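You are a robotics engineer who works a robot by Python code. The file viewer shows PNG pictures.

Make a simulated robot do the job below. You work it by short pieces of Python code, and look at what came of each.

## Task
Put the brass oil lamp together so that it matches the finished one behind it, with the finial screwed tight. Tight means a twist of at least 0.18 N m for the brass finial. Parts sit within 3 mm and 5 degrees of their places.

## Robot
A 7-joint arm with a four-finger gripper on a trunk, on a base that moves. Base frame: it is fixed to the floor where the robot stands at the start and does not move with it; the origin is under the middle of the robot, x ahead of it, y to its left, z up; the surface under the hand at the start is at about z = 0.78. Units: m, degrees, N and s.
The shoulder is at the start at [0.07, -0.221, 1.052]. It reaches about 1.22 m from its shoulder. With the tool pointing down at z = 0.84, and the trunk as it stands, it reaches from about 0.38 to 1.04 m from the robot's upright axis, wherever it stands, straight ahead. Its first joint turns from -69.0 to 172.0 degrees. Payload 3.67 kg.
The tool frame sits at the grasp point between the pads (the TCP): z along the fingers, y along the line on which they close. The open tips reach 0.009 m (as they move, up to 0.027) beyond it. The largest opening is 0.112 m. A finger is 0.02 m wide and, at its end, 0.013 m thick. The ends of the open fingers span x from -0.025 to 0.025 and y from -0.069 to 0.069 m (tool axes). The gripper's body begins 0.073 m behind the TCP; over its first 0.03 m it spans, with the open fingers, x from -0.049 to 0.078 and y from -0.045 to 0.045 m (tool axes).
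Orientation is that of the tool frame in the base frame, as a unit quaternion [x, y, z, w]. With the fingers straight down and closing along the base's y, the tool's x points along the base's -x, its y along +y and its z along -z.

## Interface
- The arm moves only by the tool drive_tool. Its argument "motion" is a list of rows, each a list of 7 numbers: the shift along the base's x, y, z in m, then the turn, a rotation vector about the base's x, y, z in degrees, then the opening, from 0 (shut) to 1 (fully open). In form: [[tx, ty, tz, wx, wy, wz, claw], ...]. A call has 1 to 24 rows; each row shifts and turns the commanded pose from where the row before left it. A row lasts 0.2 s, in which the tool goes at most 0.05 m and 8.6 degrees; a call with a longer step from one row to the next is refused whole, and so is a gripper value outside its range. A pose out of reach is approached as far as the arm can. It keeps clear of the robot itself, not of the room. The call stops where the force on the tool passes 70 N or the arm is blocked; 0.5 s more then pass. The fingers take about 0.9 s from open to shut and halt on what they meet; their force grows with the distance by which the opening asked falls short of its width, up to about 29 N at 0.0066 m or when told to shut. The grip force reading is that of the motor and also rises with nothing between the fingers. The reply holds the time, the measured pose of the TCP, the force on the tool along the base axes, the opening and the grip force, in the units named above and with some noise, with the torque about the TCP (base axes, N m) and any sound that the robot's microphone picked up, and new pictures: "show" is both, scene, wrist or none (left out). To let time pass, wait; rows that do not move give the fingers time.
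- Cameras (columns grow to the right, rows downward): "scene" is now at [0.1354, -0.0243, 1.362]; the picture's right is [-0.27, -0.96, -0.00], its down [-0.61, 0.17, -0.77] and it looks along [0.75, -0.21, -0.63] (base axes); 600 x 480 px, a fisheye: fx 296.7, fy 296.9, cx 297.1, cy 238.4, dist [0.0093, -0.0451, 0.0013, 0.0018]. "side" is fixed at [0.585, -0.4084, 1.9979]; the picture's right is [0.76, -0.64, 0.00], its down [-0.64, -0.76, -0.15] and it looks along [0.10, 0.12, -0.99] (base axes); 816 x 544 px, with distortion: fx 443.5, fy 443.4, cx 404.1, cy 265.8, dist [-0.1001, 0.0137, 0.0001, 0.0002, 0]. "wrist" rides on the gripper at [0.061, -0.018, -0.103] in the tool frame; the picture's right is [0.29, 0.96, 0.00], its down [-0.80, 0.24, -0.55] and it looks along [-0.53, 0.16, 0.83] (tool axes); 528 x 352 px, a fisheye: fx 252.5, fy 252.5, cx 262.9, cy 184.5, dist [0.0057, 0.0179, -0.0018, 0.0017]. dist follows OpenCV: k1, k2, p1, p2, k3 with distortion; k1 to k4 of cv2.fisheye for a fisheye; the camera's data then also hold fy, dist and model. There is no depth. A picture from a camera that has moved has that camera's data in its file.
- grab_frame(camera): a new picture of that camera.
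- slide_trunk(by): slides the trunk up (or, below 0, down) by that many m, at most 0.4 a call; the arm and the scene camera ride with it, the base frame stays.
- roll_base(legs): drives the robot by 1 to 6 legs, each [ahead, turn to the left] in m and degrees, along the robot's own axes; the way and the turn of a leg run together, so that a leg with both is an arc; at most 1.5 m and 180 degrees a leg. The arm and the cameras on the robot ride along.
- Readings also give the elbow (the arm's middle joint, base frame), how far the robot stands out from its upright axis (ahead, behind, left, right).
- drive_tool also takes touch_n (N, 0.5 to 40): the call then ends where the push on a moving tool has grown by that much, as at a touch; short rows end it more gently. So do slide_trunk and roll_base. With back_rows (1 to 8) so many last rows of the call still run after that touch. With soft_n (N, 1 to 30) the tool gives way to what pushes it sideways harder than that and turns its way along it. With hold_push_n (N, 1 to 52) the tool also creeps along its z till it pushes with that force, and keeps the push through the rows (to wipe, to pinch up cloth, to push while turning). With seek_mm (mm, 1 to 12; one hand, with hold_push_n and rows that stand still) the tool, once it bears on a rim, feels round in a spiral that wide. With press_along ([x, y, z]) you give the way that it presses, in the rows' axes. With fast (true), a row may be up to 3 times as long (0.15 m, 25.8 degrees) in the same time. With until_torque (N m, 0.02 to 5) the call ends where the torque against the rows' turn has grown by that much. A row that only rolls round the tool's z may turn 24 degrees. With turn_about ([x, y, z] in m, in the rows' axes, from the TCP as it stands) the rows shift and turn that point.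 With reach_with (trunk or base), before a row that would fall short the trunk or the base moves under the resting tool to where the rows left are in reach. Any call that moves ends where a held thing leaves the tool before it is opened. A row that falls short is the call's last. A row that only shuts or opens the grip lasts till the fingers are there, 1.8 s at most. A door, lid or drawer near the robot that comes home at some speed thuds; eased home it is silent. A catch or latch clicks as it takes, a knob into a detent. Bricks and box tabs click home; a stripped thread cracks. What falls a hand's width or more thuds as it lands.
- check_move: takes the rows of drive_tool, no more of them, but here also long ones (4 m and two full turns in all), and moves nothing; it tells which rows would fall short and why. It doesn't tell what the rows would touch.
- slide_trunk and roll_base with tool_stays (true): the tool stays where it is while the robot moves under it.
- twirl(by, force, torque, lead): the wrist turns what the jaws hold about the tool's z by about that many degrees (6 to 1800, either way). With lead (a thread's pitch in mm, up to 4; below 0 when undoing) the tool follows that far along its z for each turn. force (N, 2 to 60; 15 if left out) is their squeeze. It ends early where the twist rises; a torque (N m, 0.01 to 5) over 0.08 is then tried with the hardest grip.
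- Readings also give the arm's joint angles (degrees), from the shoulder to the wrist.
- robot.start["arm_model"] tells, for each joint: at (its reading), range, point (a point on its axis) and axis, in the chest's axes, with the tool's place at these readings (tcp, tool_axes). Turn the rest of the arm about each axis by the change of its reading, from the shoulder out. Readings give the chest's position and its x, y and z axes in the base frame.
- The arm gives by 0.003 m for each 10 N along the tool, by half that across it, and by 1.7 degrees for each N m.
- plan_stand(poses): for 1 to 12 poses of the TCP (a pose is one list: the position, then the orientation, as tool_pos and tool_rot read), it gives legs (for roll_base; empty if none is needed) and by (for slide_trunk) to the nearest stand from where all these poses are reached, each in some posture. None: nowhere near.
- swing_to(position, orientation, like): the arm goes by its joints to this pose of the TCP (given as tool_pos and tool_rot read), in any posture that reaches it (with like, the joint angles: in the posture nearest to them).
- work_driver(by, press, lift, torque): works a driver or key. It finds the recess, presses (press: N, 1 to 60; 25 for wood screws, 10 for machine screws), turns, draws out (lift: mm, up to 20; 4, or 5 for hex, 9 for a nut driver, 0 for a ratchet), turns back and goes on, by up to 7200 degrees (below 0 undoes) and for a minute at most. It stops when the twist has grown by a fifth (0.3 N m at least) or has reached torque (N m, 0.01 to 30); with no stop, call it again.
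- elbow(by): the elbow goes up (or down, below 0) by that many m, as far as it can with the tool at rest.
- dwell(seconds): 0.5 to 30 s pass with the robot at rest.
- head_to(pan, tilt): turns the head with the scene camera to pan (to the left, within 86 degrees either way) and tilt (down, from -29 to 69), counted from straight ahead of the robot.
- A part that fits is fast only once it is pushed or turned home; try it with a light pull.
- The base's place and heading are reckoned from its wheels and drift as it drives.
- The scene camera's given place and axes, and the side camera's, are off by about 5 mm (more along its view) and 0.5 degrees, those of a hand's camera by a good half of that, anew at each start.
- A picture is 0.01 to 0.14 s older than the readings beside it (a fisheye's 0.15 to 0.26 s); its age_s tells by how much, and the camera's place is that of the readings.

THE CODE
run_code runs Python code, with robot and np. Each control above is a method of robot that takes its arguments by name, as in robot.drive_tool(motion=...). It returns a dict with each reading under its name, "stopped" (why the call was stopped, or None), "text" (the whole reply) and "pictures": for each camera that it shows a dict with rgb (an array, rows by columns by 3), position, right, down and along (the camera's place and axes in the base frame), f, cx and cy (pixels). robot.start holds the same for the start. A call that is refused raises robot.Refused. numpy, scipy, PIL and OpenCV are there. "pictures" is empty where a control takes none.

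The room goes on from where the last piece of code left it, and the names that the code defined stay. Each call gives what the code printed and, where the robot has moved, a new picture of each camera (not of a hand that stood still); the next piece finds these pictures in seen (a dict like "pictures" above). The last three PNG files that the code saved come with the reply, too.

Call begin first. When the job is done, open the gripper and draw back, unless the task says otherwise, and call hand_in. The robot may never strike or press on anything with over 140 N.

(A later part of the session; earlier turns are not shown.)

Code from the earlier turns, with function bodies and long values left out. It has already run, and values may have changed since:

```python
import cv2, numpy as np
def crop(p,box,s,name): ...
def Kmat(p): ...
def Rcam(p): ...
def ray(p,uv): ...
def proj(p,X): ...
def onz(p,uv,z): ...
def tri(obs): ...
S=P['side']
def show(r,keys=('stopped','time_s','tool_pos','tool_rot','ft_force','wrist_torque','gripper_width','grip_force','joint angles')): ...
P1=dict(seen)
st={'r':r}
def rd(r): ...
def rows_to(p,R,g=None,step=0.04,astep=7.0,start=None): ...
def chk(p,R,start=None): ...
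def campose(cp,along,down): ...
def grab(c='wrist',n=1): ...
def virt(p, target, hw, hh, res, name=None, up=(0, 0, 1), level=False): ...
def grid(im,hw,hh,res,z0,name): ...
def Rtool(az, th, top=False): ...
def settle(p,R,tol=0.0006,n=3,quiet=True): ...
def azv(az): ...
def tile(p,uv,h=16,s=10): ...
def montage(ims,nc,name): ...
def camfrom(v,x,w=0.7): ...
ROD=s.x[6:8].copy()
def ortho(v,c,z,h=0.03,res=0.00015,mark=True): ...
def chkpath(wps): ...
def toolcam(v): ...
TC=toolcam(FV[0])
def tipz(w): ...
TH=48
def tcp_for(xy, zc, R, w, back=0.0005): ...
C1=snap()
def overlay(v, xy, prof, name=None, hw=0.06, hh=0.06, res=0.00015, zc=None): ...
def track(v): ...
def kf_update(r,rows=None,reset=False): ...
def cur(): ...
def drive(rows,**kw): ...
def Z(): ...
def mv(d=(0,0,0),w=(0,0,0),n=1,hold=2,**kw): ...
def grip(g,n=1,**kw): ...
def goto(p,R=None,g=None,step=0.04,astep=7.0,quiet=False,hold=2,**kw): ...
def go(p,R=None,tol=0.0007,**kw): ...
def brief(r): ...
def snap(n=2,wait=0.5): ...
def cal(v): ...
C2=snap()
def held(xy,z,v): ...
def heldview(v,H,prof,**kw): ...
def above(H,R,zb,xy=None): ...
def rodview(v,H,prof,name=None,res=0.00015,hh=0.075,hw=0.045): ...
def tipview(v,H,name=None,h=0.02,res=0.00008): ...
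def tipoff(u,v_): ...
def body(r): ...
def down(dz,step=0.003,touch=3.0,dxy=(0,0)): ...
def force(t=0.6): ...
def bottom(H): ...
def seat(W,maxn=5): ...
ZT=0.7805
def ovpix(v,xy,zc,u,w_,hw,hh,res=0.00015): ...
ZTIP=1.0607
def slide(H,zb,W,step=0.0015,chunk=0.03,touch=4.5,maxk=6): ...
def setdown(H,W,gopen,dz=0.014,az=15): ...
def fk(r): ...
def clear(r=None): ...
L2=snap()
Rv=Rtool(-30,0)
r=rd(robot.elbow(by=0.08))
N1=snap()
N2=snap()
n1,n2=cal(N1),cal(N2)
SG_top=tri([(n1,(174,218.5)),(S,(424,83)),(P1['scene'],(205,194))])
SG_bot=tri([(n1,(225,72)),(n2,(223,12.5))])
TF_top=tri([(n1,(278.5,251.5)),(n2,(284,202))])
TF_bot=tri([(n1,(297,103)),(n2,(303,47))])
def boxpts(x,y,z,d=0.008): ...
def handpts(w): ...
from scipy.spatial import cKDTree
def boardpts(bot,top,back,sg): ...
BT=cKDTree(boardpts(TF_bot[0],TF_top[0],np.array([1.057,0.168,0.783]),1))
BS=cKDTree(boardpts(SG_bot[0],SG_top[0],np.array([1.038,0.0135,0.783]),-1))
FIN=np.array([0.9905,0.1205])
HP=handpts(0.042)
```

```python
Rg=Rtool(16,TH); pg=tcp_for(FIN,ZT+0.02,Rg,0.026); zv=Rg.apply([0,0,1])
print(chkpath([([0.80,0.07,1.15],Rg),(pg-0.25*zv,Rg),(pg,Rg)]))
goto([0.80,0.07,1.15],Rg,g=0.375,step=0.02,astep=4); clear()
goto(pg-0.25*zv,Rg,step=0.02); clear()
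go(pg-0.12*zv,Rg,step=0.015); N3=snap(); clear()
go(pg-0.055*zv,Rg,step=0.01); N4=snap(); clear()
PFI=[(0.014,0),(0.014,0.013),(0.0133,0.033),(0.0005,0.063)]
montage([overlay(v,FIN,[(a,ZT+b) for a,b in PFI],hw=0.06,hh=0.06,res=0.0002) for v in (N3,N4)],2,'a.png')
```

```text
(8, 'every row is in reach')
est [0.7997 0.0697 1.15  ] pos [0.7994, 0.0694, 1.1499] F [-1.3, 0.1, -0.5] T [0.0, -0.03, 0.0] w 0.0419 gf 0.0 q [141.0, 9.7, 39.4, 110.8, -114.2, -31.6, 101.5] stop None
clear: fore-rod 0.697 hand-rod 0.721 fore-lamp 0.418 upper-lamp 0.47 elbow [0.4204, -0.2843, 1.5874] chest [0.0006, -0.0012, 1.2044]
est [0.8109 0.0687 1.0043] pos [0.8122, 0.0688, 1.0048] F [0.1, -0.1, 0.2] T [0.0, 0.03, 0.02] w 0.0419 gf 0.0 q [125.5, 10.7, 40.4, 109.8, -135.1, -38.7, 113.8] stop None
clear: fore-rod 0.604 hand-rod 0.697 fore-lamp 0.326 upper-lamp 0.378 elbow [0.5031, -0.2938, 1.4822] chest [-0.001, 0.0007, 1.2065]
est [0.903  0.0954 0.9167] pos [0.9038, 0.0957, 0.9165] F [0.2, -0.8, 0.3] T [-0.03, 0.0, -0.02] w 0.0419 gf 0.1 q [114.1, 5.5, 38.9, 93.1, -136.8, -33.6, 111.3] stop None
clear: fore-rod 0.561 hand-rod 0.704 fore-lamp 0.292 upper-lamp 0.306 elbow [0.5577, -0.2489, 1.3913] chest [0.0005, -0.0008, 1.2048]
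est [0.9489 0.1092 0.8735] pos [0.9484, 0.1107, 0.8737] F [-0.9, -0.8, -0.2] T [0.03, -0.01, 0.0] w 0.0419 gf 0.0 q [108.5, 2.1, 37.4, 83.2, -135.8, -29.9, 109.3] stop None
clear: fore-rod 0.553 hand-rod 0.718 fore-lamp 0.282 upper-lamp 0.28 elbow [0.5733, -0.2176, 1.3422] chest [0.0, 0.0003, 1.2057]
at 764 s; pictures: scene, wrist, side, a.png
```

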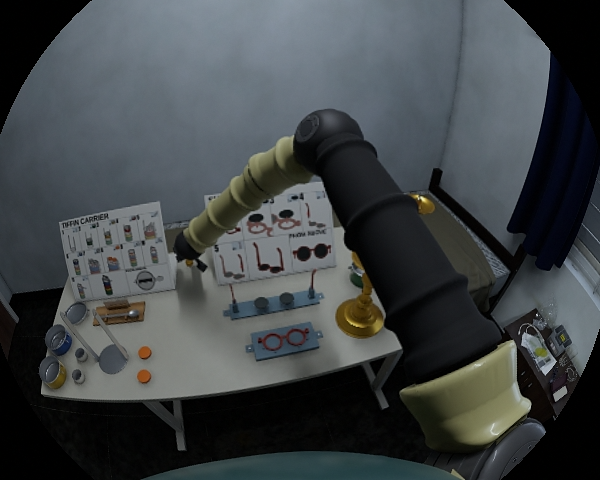

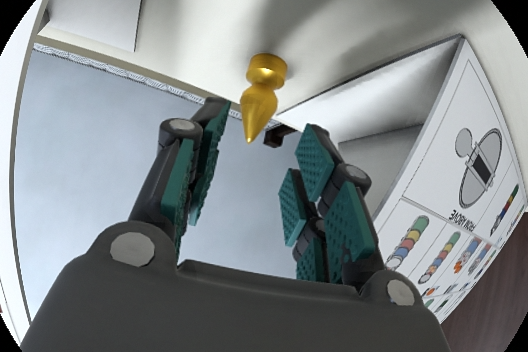

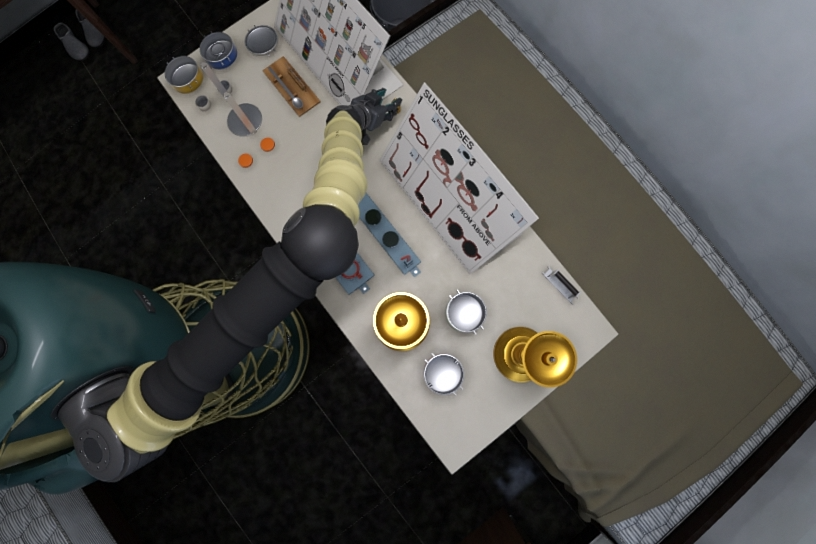

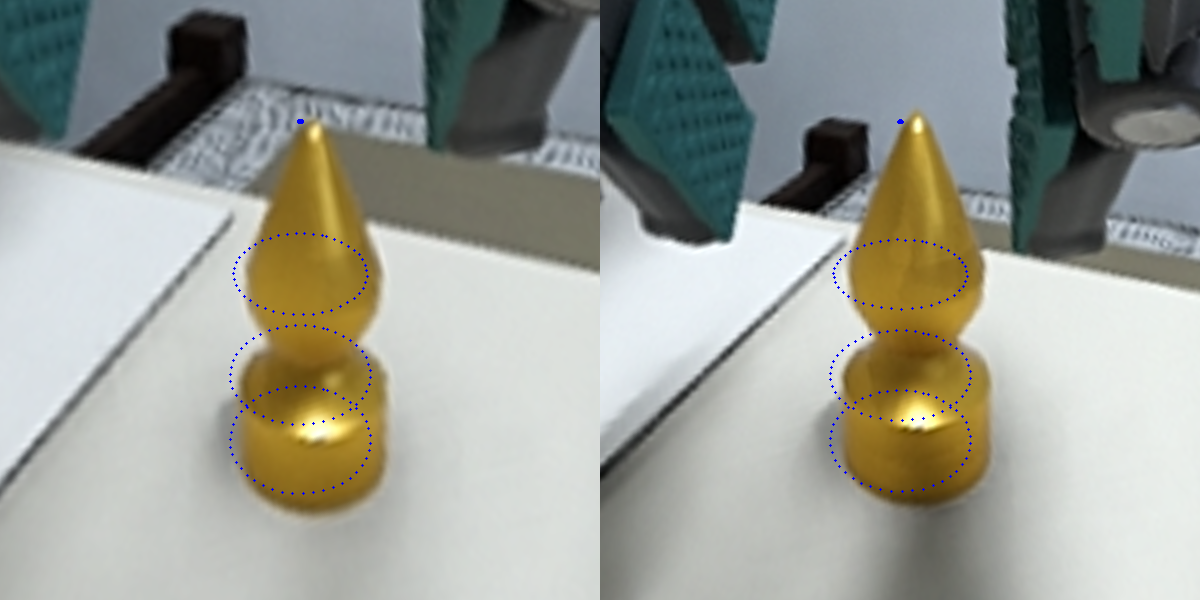

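```python
FIN=np.array([0.988,0.1166]); pg=tcp_for(FIN,ZT+0.02,Rg,0.026)
go(pg-0.04*zv,Rg,step=0.005)
goto(pg,Rg,step=0.002,touch_n=4,hold=0)
N5=snap(); print(force())
PFI=[(0.0143,0),(0.0143,0.014),(0.0133,0.033),(0.0005,0.064)]
overlay(N5,FIN,[(a,ZT+b) for a,b in PFI],'a.png',hw=0.05,hh=0.055);
```

```text
est [0.9575 0.1079 0.8634] pos [0.9579, 0.1081, 0.8638] F [0.5, 0.0, -1.6] T [-0.03, -0.01, -0.02] w 0.0419 gf 0.1 q [107.3, 1.8, 37.1, 81.3, -135.5, -29.4, 108.9] stop None
est [0.9859 0.1158 0.8367] pos [0.9859, 0.1152, 0.8371] F [0.8, 0.7, -0.4] T [0.02, 0.0, 0.02] w 0.0419 gf 0.0 q [104.0, -0.6, 35.7, 74.4, -133.5, -25.9, 106.5] stop None
[ 0.23  0.2  -0.21]
at 771 s; pictures: scene, wrist, side, a.png
```

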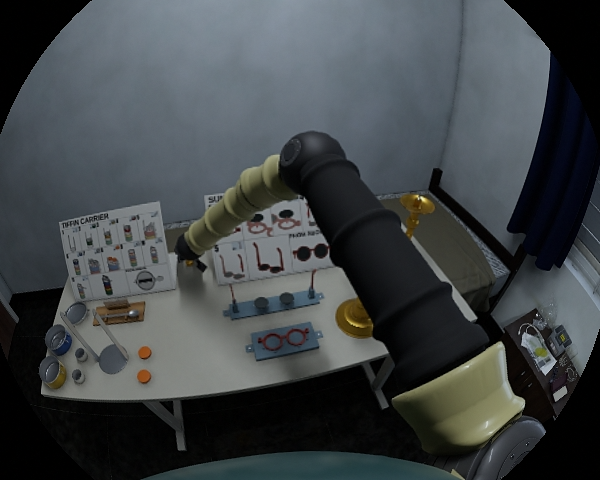

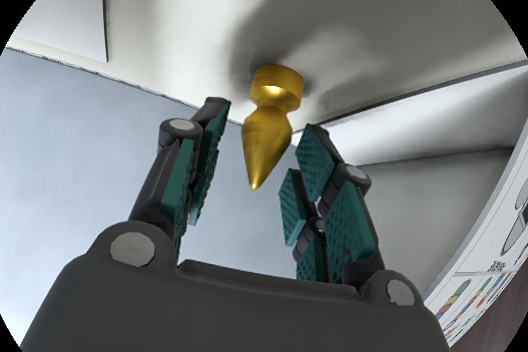

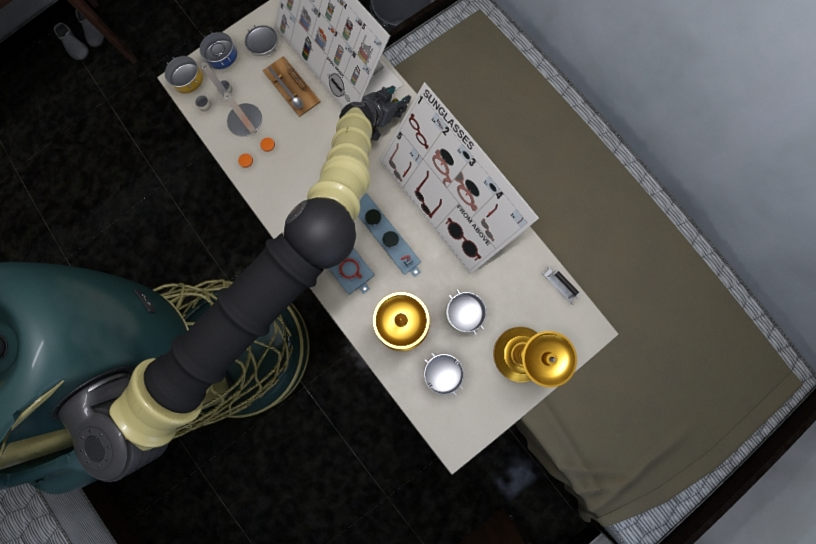

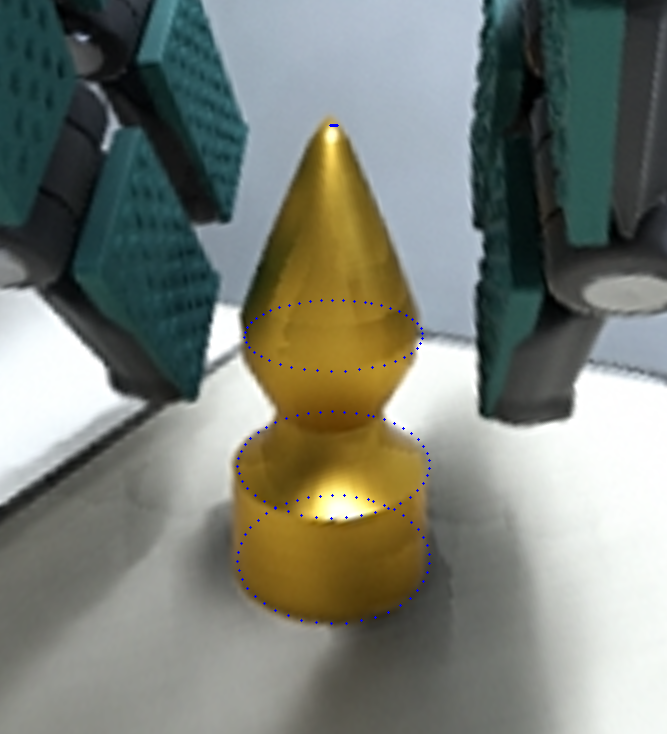

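```python
yv=Rg.apply([0,1,0]); mv(0.0004*yv)
grip(0.27,2); r=grip(0.08,3); brief(r)
N6=snap(); H=held(FIN+0.0004*yv[:2],ZT,N6); print(H)
mv((0,0,0.008),n=4); N7=snap(); print(force())
goto(cur()[0]-0.2*zv,Rg,step=0.008); N8=snap(); clear()
PFI=[(0.0143,0),(0.0143,0.014),(0.0133,0.034),(0.0005,0.065)]
montage([heldview(v,H,PFI,hw=0.03,hh=0.055) for v in (N6,N7,N8)],3,'a.png')
```

```text
est [0.9859 0.1165 0.8368] pos [0.9859, 0.1171, 0.8371] F [-0.8, 0.4, 1.4] T [0.01, 0.02, 0.0] w 0.0268 gf 28.6 q [103.9, -0.7, 35.7, 74.2, -133.3, -25.9, 106.4] stop None
{'p': array([ 0.0408, -0.0001,  0.0389]), 'ax': array([-0.7435, -0.0014, -0.6688])}
[-0.35  0.27 -1.5 ]
est [0.8426 0.0752 0.9783] pos [0.8423, 0.0756, 0.9788] F [0.4, 0.1, -1.6] T [-0.01, -0.01, 0.04] w 0.0268 gf 28.6 q [121.9, 9.3, 39.7, 104.8, -136.0, -37.0, 113.2] stop None
clear: fore-rod 0.586 hand-rod 0.694 fore-lamp 0.312 upper-lamp 0.354 elbow [0.5258, -0.282, 1.4566] chest [0.0001, 0.0003, 1.2052]
at 783 s; pictures: scene, wrist, side, a.png
```

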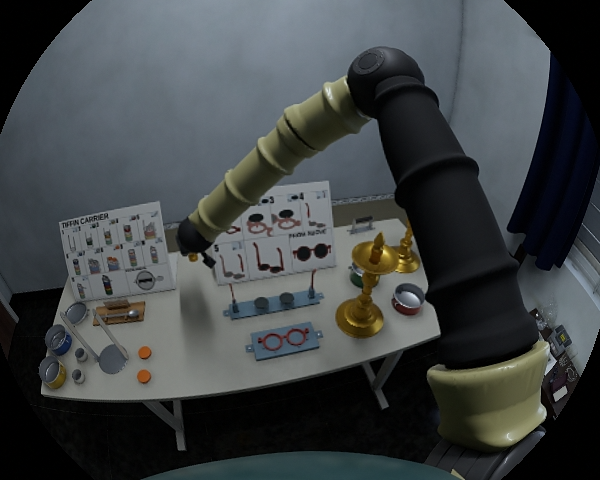

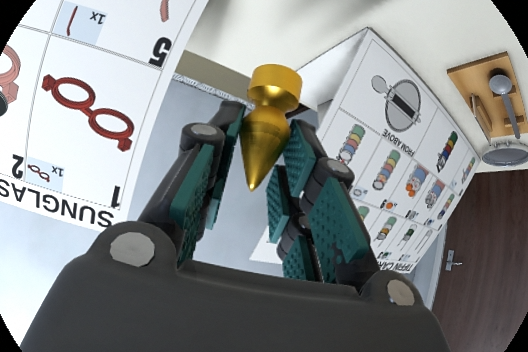

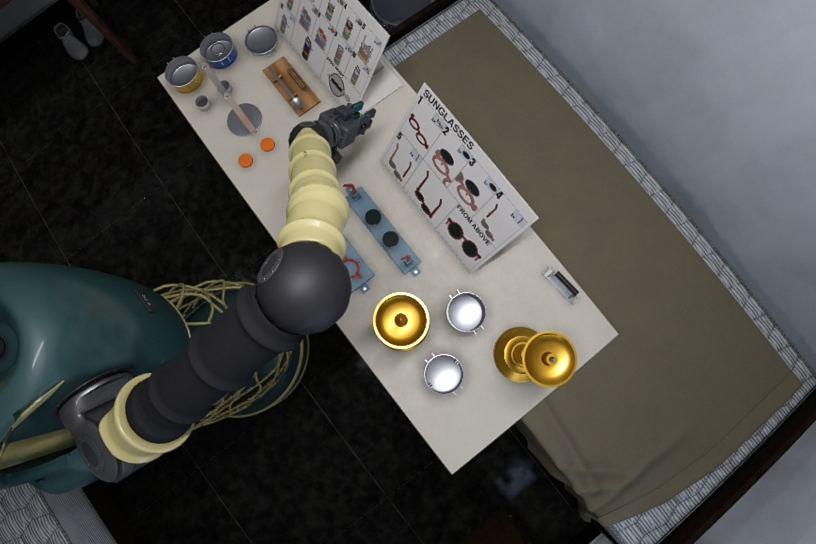

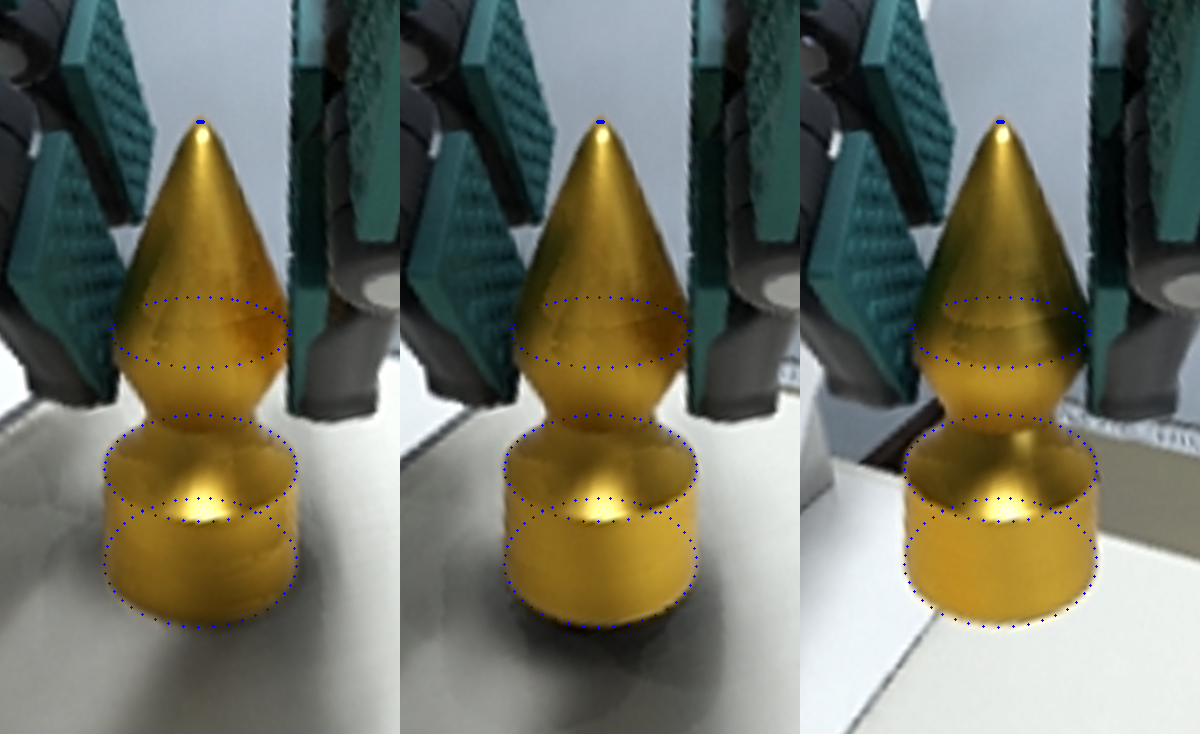

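```python
r=rd(robot.dwell(seconds=0.5)); brief(r); clear(); print(bottom(H), st['g'])
PARK=np.array([0.72,0.15]); Rp=Rtool(10,TH)
print(chkpath([(above(H,Rp,ZT+0.14,PARK),Rp),(above(H,Rp,ZT,PARK),Rp)]))
```

```text
est [0.8426 0.0752 0.9783] pos [0.8423, 0.0754, 0.979] F [1.0, 0.5, -1.4] T [0.05, 0.0, -0.02] w 0.0268 gf 28.3 q [121.9, 9.3, 39.7, 104.8, -136.1, -37.0, 113.2] stop None
clear: fore-rod 0.586 hand-rod 0.694 fore-lamp 0.312 upper-lamp 0.354 elbow [0.5258, -0.282, 1.4566] chest [0.0001, 0.0003, 1.2052]
[0.8441 0.0755 0.9219] 0.08
(4, 'every row is in reach')
at 784 s; pictures: scene, wrist, side
```

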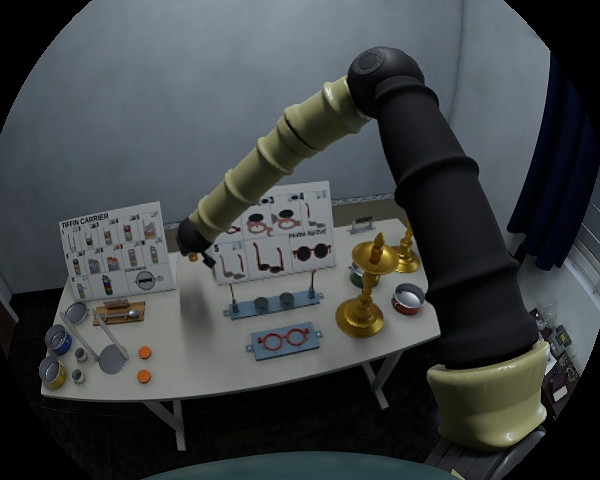

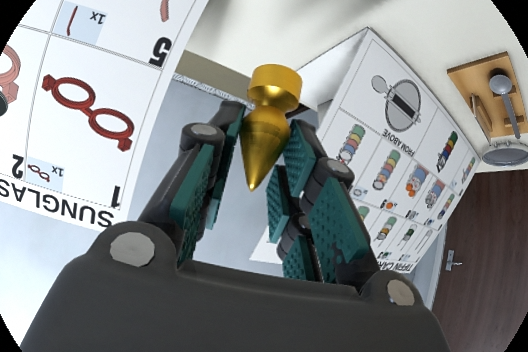

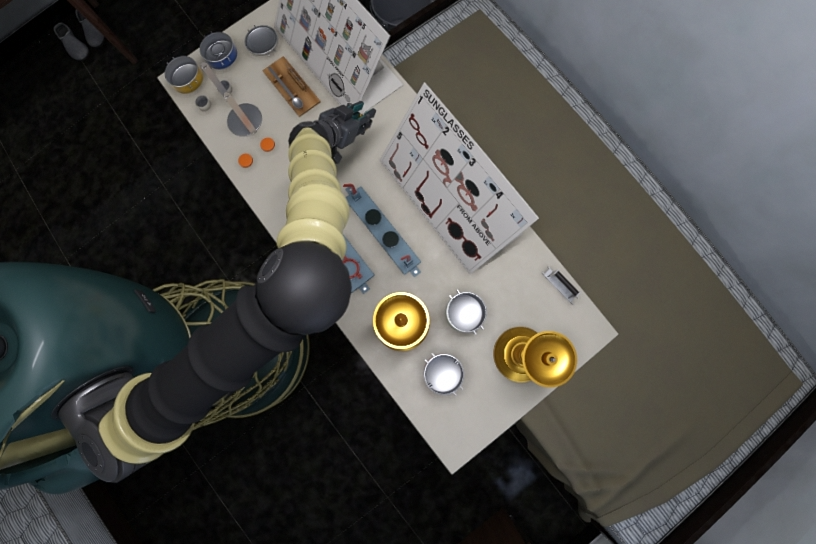

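```python
goto(above(H,Rp,ZT+0.14,PARK),Rp,step=0.015,astep=3); clear()
go(above(H,Rp,ZT+0.05,PARK),Rp,step=0.012); clear()
go(above(H,Rp,ZT+0.008,PARK),Rp,step=0.006); clear()
ok=setdown(H,1.5,0.45); PARK=bottom(H)[:2]; print(ok,PARK)
N9=snap()
overlay(N9,PARK,[(a,ZT+b) for a,b in PFI],'a.png',hw=0.05,hh=0.055);
```

```text
est [0.7189 0.1492 0.9765] pos [0.7198, 0.1483, 0.9761] F [0.3, -0.1, -1.9] T [-0.01, 0.0, -0.01] w 0.0268 gf 29.3 q [123.2, 2.1, 46.8, 114.9, -131.5, -54.0, 124.9] stop None
clear: fore-rod 0.656 hand-rod 0.801 fore-lamp 0.379 upper-lamp 0.385 elbow [0.5185, -0.2167, 1.4709] chest [-0.0002, -0.0013, 1.2051]
est [0.7184 0.15   0.8874] pos [0.7186, 0.1504, 0.8883] F [-0.7, 0.2, -1.9] T [0.02, 0.02, 0.0] w 0.0268 gf 28.7 q [114.9, -0.4, 43.6, 112.2, -139.7, -56.5, 130.4] stop None
clear: fore-rod 0.618 hand-rod 0.802 fore-lamp 0.338 upper-lamp 0.338 elbow [0.5538, -0.1914, 1.4042] chest [-0.0004, -0.0012, 1.2056]
est [0.7183 0.15   0.8447] pos [0.7181, 0.1505, 0.8444] F [-0.6, -0.7, -1.0] T [-0.01, 0.02, 0.01] w 0.0268 gf 29.0 q [110.7, -1.3, 42.1, 110.4, -143.4, -57.7, 132.2] stop None
clear: fore-rod 0.6 hand-rod 0.802 fore-lamp 0.318 upper-lamp 0.314 elbow [0.5648, -0.1845, 1.3635] chest [-0.0005, -0.0011, 1.2056]
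STOP: stopped in row 12: the force on the tool changed by as much as was asked; the commanded pose now lies on the row's line, as far along as the tool got
[0.7193 0.151  0.7821] [ 0.   -0.18 -1.06]
seat [0.7193 0.151  0.7816] [-0.07 -0.04  0.19]
est [0.7178 0.1504 0.8377] pos [0.7181, 0.1493, 0.837] F [0.0, 0.5, -0.7] T [0.01, -0.04, 0.0] w 0.0506 gf 0.1 q [109.9, -1.4, 41.8, 110.0, -144.0, -57.9, 132.5] stop None
True [0.7194 0.1506]
at 798 s; pictures: scene, wrist, side, a.png
```

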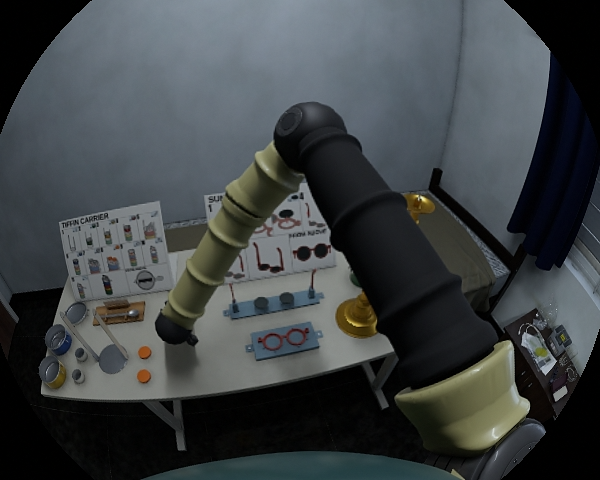

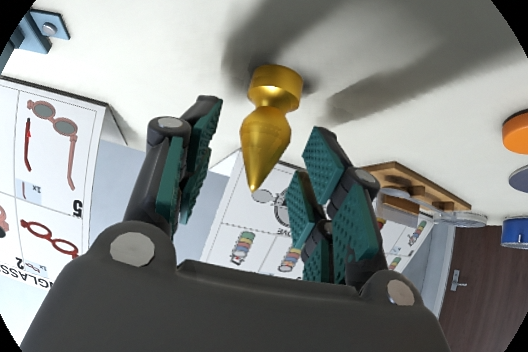

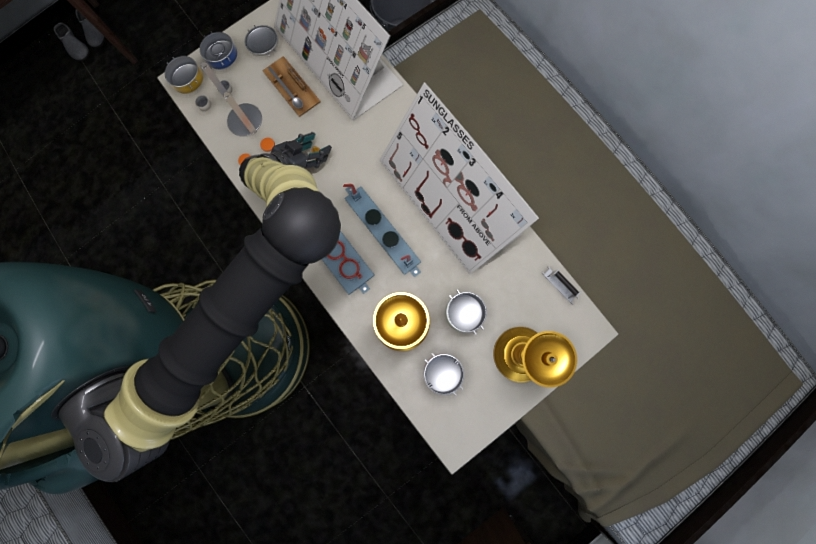

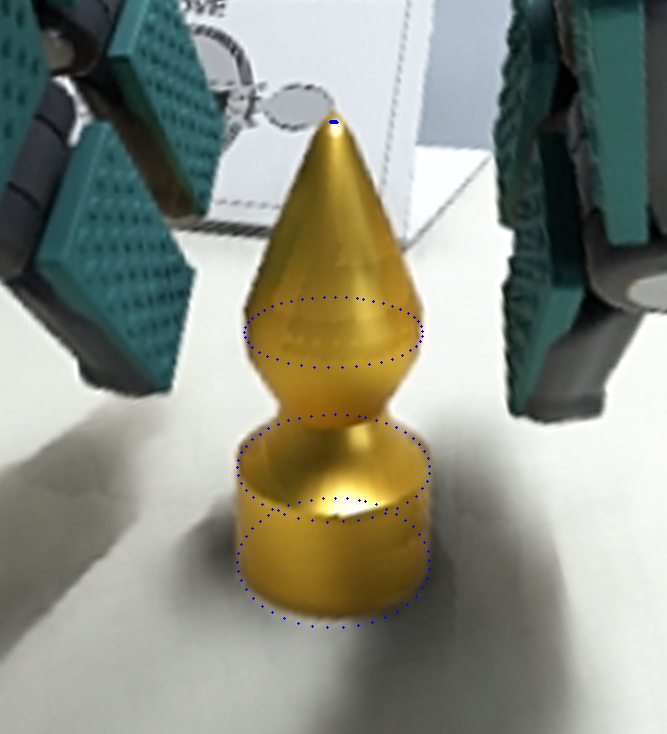

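```python
p,R=cur(); goto(p+[0,0,0.11],R,step=0.012)
Rg=Rtool(10,0)
go(np.r_[PARK,0.94],Rg,step=0.01,astep=3); clear()
go(np.r_[PARK,0.885],Rg,step=0.01); O1=snap(); clear()
def projmark(v,xy,zb,prof,box,s=4):
    c=cal(v) if 'tp' in v else v
    im=cv2.resize(v['rgb'][box[1]:box[3],box[0]:box[2]],None,fx=s,fy=s,interpolation=cv2.INTER_CUBIC)
    t=np.linspace(0,2*np.pi,40)
    for r_,z in prof:
        uv=proj(c,np.c_[xy[0]+r_*np.cos(t),xy[1]+r_*np.sin(t),np.full(40,zb+z)])
        for q in (uv-box[:2]+0.5)*s-0.5: cv2.circle(im,tuple(np.round(q).astype(int)),1,(0,0,255),-1)
    return im
go(np.r_[PARK,0.85],Rg,step=0.006); O2=snap()
montage([projmark(v,PARK,ZT+0.001,PFI,(200,70,320,220),5) for v in (O1,O2)],2,'a.png')
```

```text
est [0.7175 0.1499 0.9478] pos [0.717, 0.1491, 0.948] F [-0.4, 0.7, 1.5] T [-0.02, 0.0, 0.0] w 0.0506 gf 0.1 q [120.2, 1.5, 46.1, 114.3, -134.4, -55.3, 126.7] stop None
est [0.7192 0.1508 0.9398] pos [0.719, 0.1512, 0.9396] F [-0.1, -0.1, -0.5] T [0.0, -0.02, 0.02] w 0.0506 gf 0.0 q [113.7, 5.0, 54.4, 91.9, -63.7, -58.9, 61.9] stop None
clear: fore-rod 0.581 hand-rod 0.806 fore-lamp 0.326 upper-lamp 0.315 elbow [0.5528, -0.2383, 1.3971] chest [-0.0011, -0.0001, 1.2056]
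est [0.7196 0.151  0.8849] pos [0.7202, 0.1518, 0.8848] F [0.5, 0.4, 0.2] T [-0.03, 0.0, -0.05] w 0.0506 gf 0.2 q [109.8, 3.9, 52.7, 90.9, -67.0, -56.2, 63.2] stop None
clear: fore-rod 0.563 hand-rod 0.805 fore-lamp 0.3 upper-lamp 0.291 elbow [0.5661, -0.2294, 1.3622] chest [0.0, -0.0014, 1.2067]
est [0.7192 0.1507 0.8498] pos [0.7186, 0.1512, 0.8493] F [-0.3, 0.2, -0.2] T [0.02, -0.04, 0.0] w 0.0506 gf 0.1 q [107.6, 3.1, 51.2, 89.8, -67.8, -54.3, 63.2] stop None
at 809 s; pictures: scene, wrist, side, a.png
```

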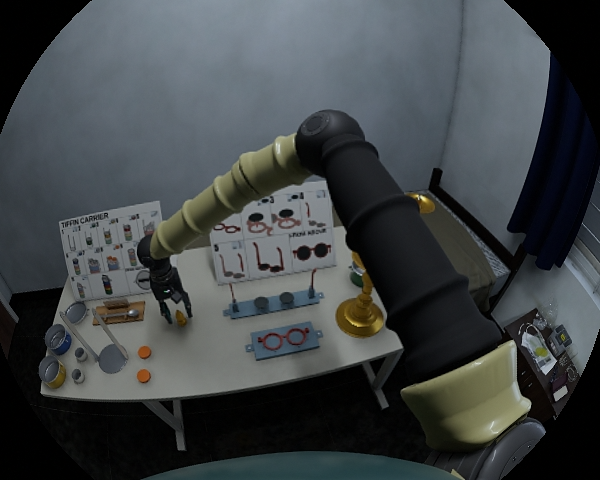

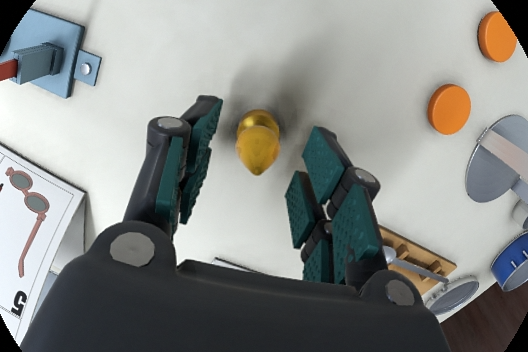

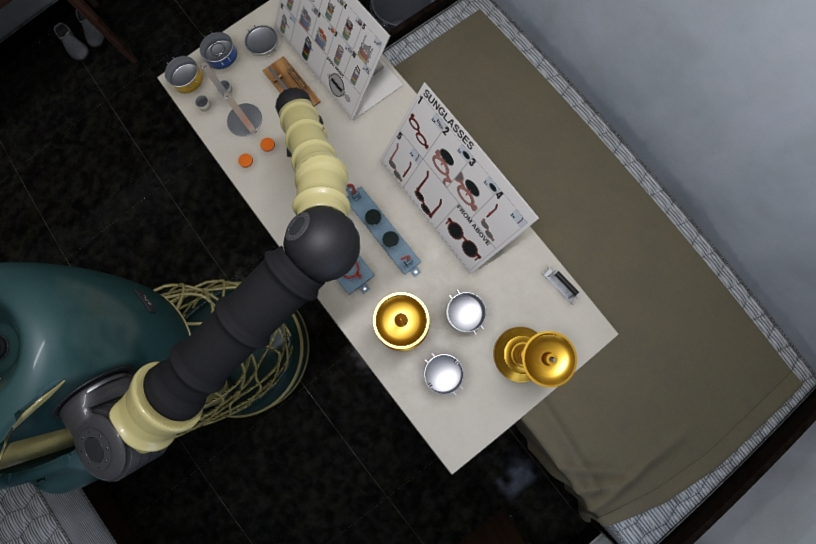

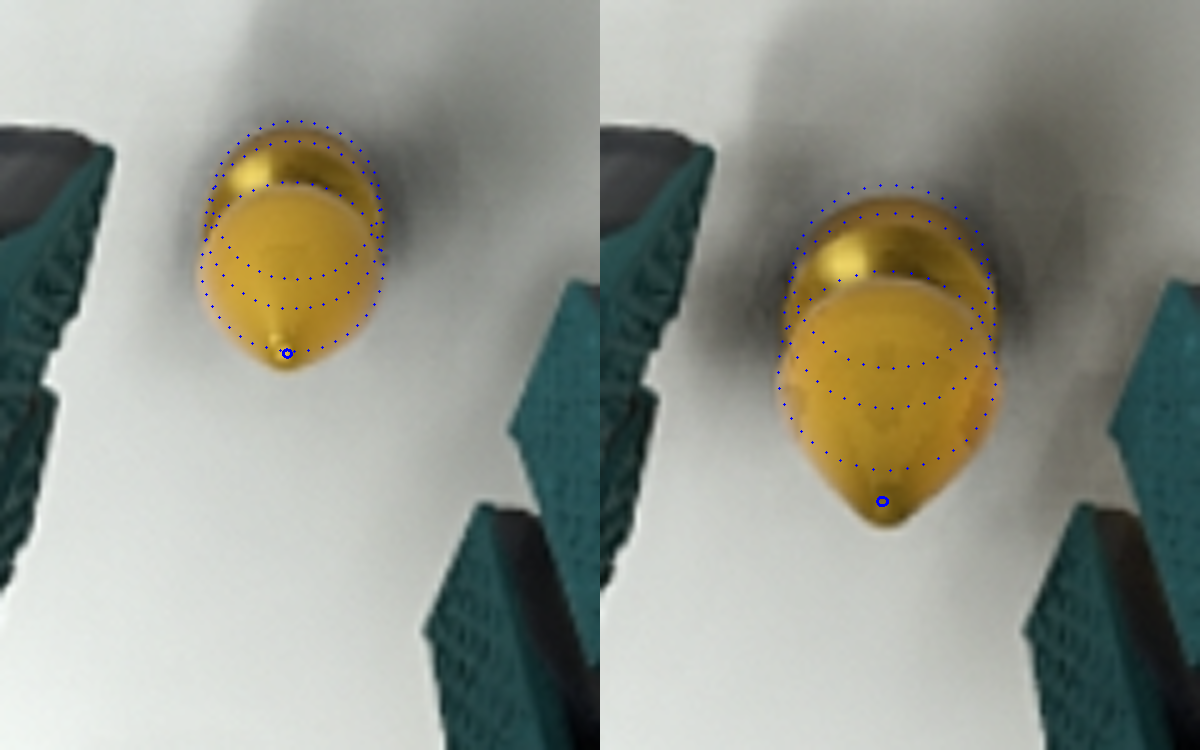

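```python
PARK=PARK+0.0009*azv(10)
grip(0.36,1)
go(np.r_[PARK,0.825],Rg,step=0.004)
r=down(cur()[0][2]-0.8112,step=0.001,touch=4); print(force()); O3=snap()
grip(0.275,2); r=grip(0.05,3); brief(r)
O4=snap()
mv((0,0,0.01),n=5); mv((0,0,0.04),n=5); O5=snap(); brief(st['r']); print(force(1.5))
zb=O4['kp'][2]-0.7815; print('bottom in tool z',zb)
def toolmark(v,p,prof,box=(200,90,320,270),s=4):
    im=cv2.resize(v['rgb'][box[1]:box[3],box[0]:box[2]],None,fx=s,fy=s,interpolation=cv2.INTER_CUBIC)
    t=np.linspace(0,2*np.pi,40)
    for r_,z in prof:
        uv=proj(TC,np.c_[p[0]+r_*np.cos(t),p[1]+r_*np.sin(t),np.full(40,p[2]-z)])
        for q in (uv-box[:2]+0.5)*s-0.5: cv2.circle(im,tuple(np.round(q).astype(int)),1,(0,0,255),-1)
    return im
montage([toolmark(v,(0,-0.0003,zb),PFI) for v in (O3,O4,O5)],3,'a.png')
```

```text
est [0.7204 0.1504 0.8249] pos [0.721, 0.1492, 0.8246] F [0.4, -0.3, -0.4] T [0.02, -0.01, 0.0] w 0.0404 gf 0.1 q [106.1, 2.3, 49.8, 88.8, -68.3, -52.8, 63.1] stop None
[0.08 0.2  0.01]
est [0.7203 0.1506 0.8109] pos [0.7202, 0.1508, 0.81] F [-0.6, 0.7, 0.7] T [0.05, 0.02, 0.02] w 0.0266 gf 29.0 q [104.6, 2.1, 49.7, 88.3, -70.2, -52.3, 64.0] stop None
est [0.7207 0.1507 0.8608] pos [0.7221, 0.1511, 0.8607] F [-0.4, -1.1, -0.7] T [0.0, 0.02, 0.02] w 0.0266 gf 29.0 q [108.5, 3.2, 51.6, 90.0, -67.4, -54.9, 63.1] stop None
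[-0.2   0.12 -1.57]
bottom in tool z 0.029392341257287513
at 823 s; pictures: scene, wrist, side, a.png
```

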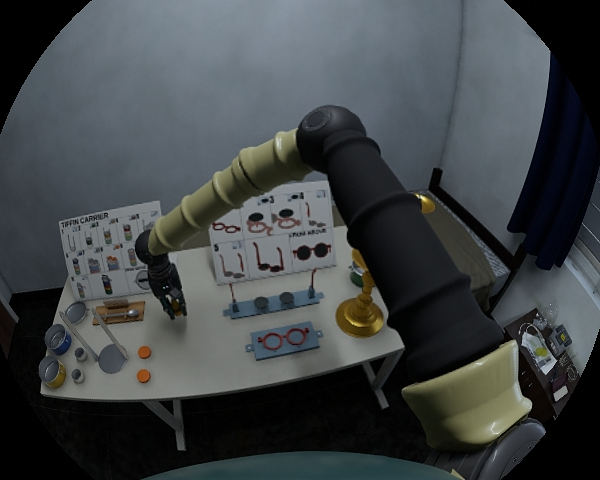

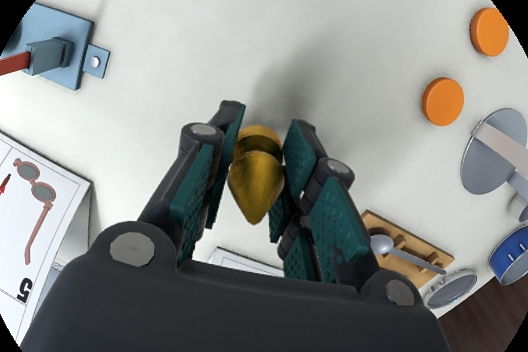

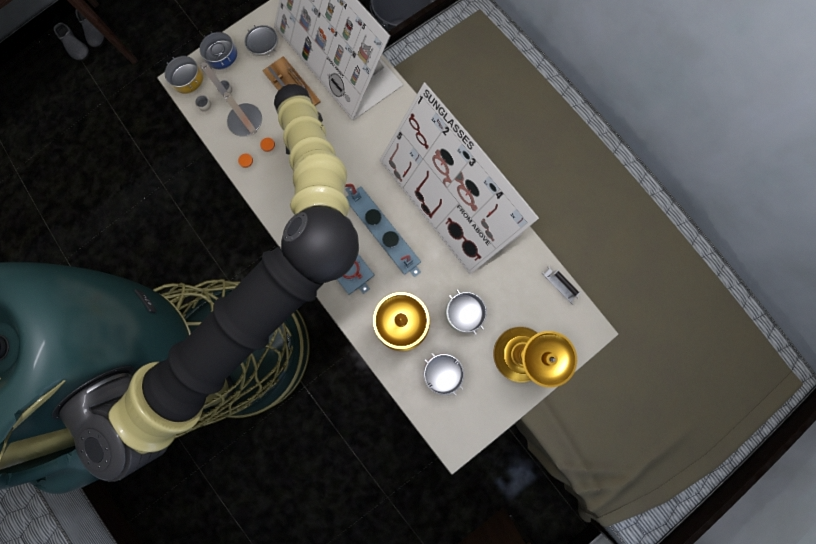

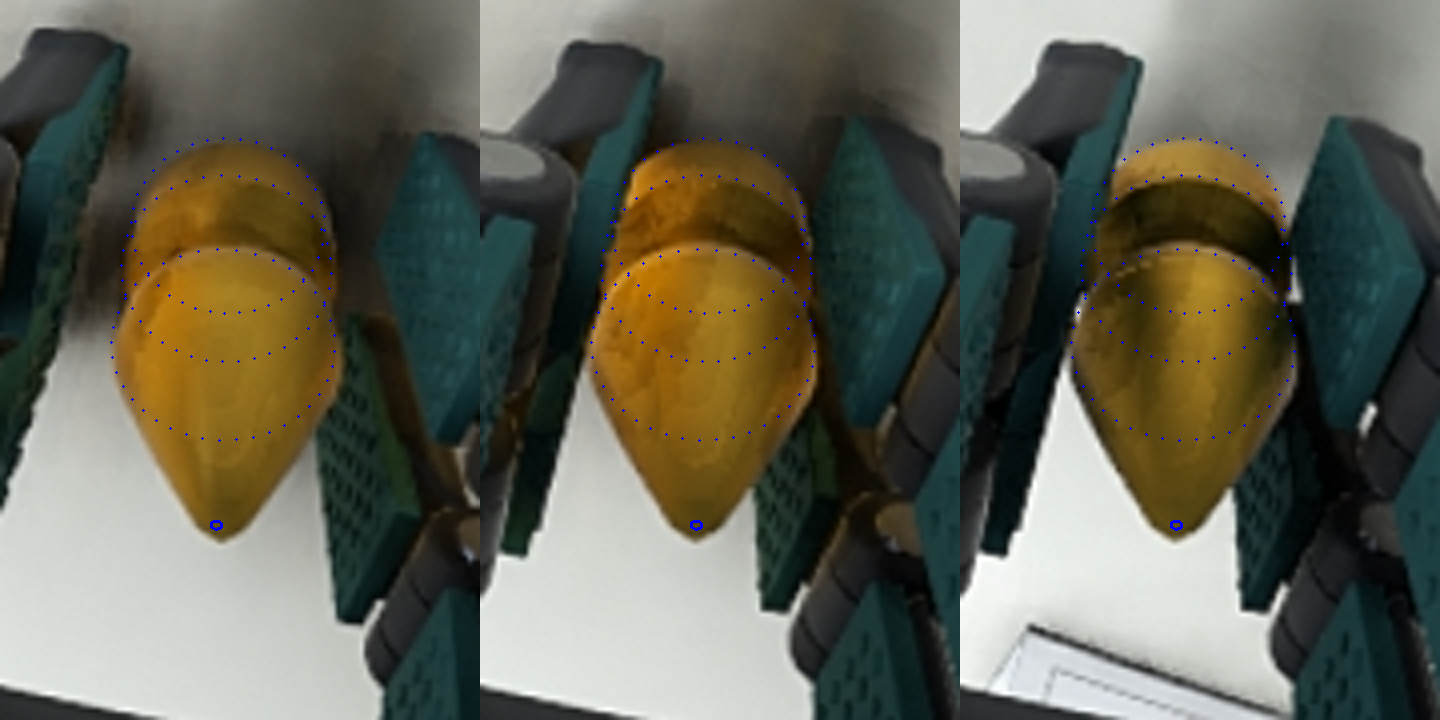

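```python
H=dict(p=np.array([0.0002,-0.0002,zb]),ax=np.array([0,0,-1.]))
goto([0.71,0.14,1.17],Rg,step=0.025); clear()
r=rd(robot.elbow(by=0.05)); kf_update(r,None); clear()
goto([0.73,-0.25,1.22],Rtool(0,0),step=0.025); clear()
Rv=Rtool(0,0)
goto([0.78,-0.62,1.2],Rv,step=0.025); clear()
go(above(H,Rv,ZTIP+0.07),Rv,step=0.012); Q1=snap()
go(above(H,Rv,ZTIP+0.05),Rv,step=0.006); Q2=snap(); clear()
montage([tipview(v,H) for v in (Q1,Q2)],2,'a.png'); print(cur()[1].apply([0,0,1]))
```

```text
est [0.7094 0.1396 1.1709] pos [0.7085, 0.139, 1.1721] F [0.7, 0.8, -1.8] T [0.01, 0.05, 0.01] w 0.0266 gf 29.1 q [126.3, 10.0, 63.8, 90.5, -52.9, -74.3, 57.0] stop None
clear: fore-rod 0.65 hand-rod 0.82 fore-lamp 0.424 upper-lamp 0.396 elbow [0.497, -0.2817, 1.501] chest [0.0003, -0.0004, 1.2079]
clear: fore-rod 0.721 hand-rod 0.819 fore-lamp 0.48 upper-lamp 0.444 elbow [0.4589, -0.2431, 1.5501] chest [0.0006, -0.0009, 1.2056]
est [ 0.7307 -0.25    1.2193] pos [0.7315, -0.25, 1.2184] F [-0.6, 0.2, -1.7] T [0.01, -0.03, -0.02] w 0.0266 gf 28.7 q [144.9, 36.7, 38.2, 99.6, -49.8, -75.1, 37.3] stop None
clear: fore-rod 0.547 hand-rod 0.475 fore-lamp 0.364 upper-lamp 0.47 elbow [0.3384, -0.5144, 1.5419] chest [0.0005, -0.001, 1.2051]
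est [ 0.7801 -0.6204  1.1996] pos [0.7802, -0.6207, 1.1993] F [-0.3, 1.0, -1.8] T [0.01, -0.03, 0.03] w 0.0266 gf 28.9 q [142.1, 52.5, 29.1, 74.3, -58.3, -84.6, 4.4] stop None
clear: fore-rod 0.361 hand-rod 0.229 fore-lamp 0.41 upper-lamp 0.467 elbow [0.2962, -0.6215, 1.4467] chest [0.0001, -0.0031, 1.2048]
est [ 0.7887 -0.6517  1.1598] pos [0.7881, -0.6515, 1.1592] F [0.8, -0.5, -1.3] T [0.02, -0.01, -0.02] w 0.0266 gf 29.0 q [138.1, 53.5, 29.4, 71.3, -59.0, -82.4, 0.9] stop None
est [ 0.7891 -0.6521  1.1401] pos [0.7901, -0.6533, 1.1403] F [0.0, -0.5, -1.0] T [0.03, 0.06, -0.03] w 0.0266 gf 29.3 q [137.2, 53.8, 28.9, 71.9, -59.1, -80.7, 1.0] stop None
clear: fore-rod 0.3 hand-rod 0.167 fore-lamp 0.39 upper-lamp 0.452 elbow [0.3119, -0.6315, 1.4191] chest [0.0006, -0.0007, 1.2057]
[ 0. -0. -1.]
at 840 s; pictures: scene, wrist, side, a.png
```

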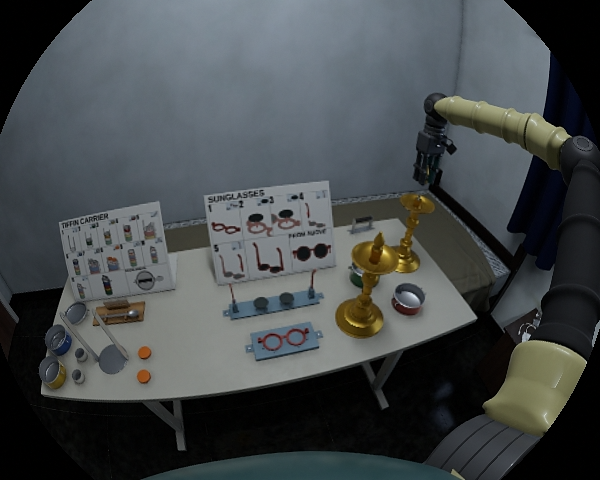

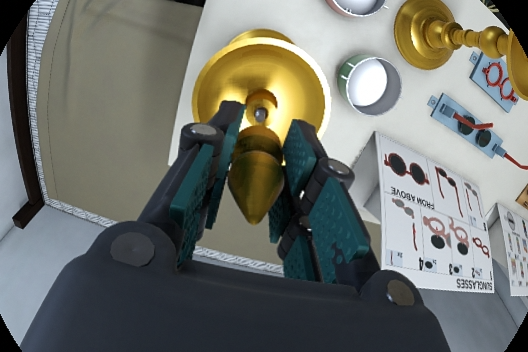

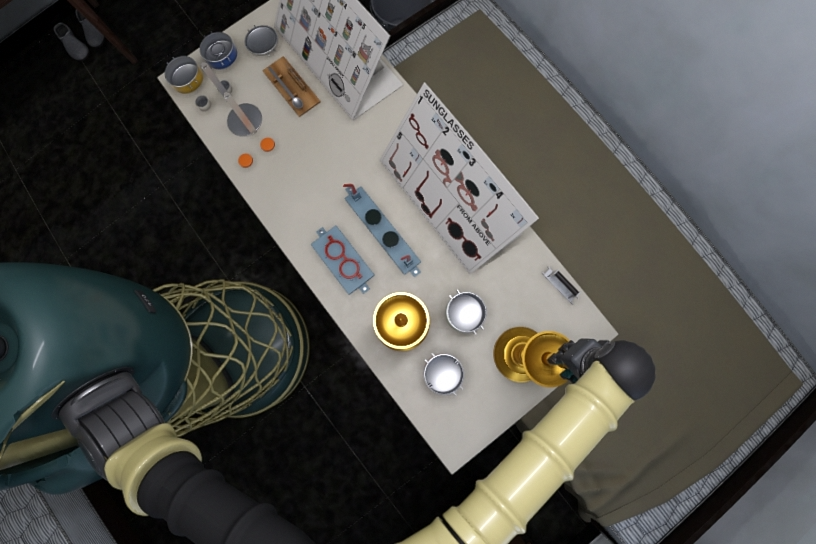

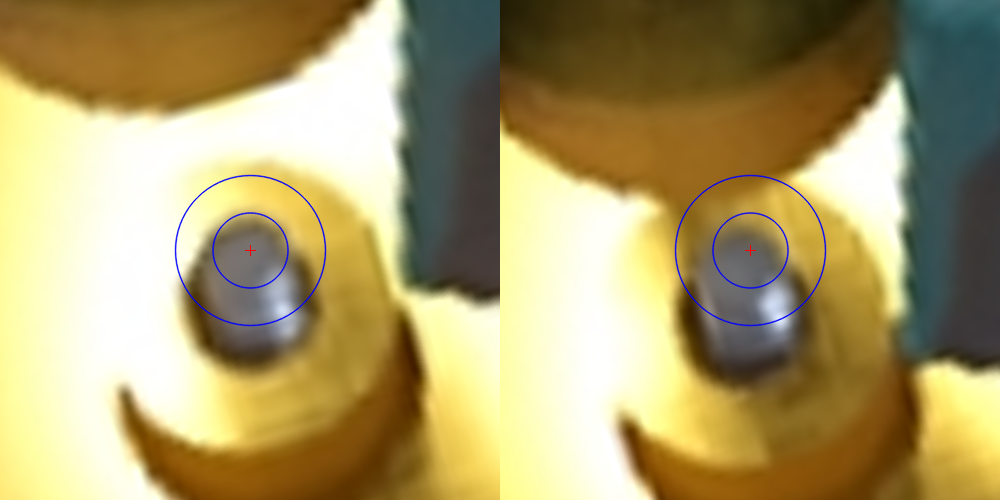

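```python
r=rd(robot.elbow(by=0.12)); kf_update(r,None); clear(); brief(r)
RD=ROD+[-0.0005,0.0002]
go(above(H,Rv,ZTIP+0.06,RD),Rv,step=0.006)
QS=[]
for az in (-90,0,90):
    R=Rtool(az,0); go(np.r_[RD,ZTIP+0.05+zb],R,astep=7); QS.append(snap()); clear()
montage([tipview(v,H) for v in QS],3,'a.png')
```

```text
clear: fore-rod 0.3 hand-rod 0.167 fore-lamp 0.392 upper-lamp 0.455 elbow [0.3681, -0.4986, 1.5328] chest [-0.0002, -0.002, 1.205]
est [ 0.7894 -0.6524  1.14  ] pos [0.7904, -0.6533, 1.1394] F [0.0, -0.1, -1.8] T [0.03, -0.01, -0.03] w 0.0266 gf 28.9 q [142.5, 31.4, -8.9, 71.9, -20.2, -65.0, -18.7] stop None
est [ 0.7885 -0.6515  1.1501] pos [0.789, -0.6508, 1.1503] F [-0.7, -0.2, -1.4] T [0.05, -0.02, 0.02] w 0.0266 gf 28.4 q [143.1, 31.2, -9.0, 71.7, -20.0, -65.8, -18.3] stop None
est [ 0.7886 -0.6517  1.1401] pos [0.7896, -0.6515, 1.1402] F [0.3, -0.5, -1.9] T [0.01, 0.0, 0.0] w 0.0266 gf 28.3 q [137.8, 18.2, -27.3, 72.0, 6.5, -63.4, 55.0] stop None
clear: fore-rod 0.3 hand-rod 0.167 fore-lamp 0.379 upper-lamp 0.436 elbow [0.4191, -0.3992, 1.5477] chest [0.0002, -0.0007, 1.2049]
est [ 0.7884 -0.6519  1.1407] pos [0.7887, -0.652, 1.1413] F [0.3, -0.3, -1.7] T [-0.03, 0.0, -0.01] w 0.0266 gf 28.3 q [142.4, 30.5, -10.1, 72.0, -18.7, -64.9, -19.3] stop None
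clear: fore-rod 0.3 hand-rod 0.167 fore-lamp 0.39 upper-lamp 0.455 elbow [0.3698, -0.4892, 1.5381] chest [0.0002, -0.0007, 1.2049]
est [ 0.7885 -0.6519  1.1405] pos [0.7888, -0.652, 1.1409] F [0.2, -0.3, -1.2] T [0.0, -0.01, -0.01] w 0.0266 gf 29.0 q [142.7, 42.8, 7.8, 71.9, -40.4, -71.5, -97.1] stop None
clear: fore-rod 0.301 hand-rod 0.168 fore-lamp 0.394 upper-lamp 0.459 elbow [0.3315, -0.5719, 1.4902] chest [0.0002, -0.0009, 1.2051]
at 856 s; pictures: scene, wrist, side, a.png
```

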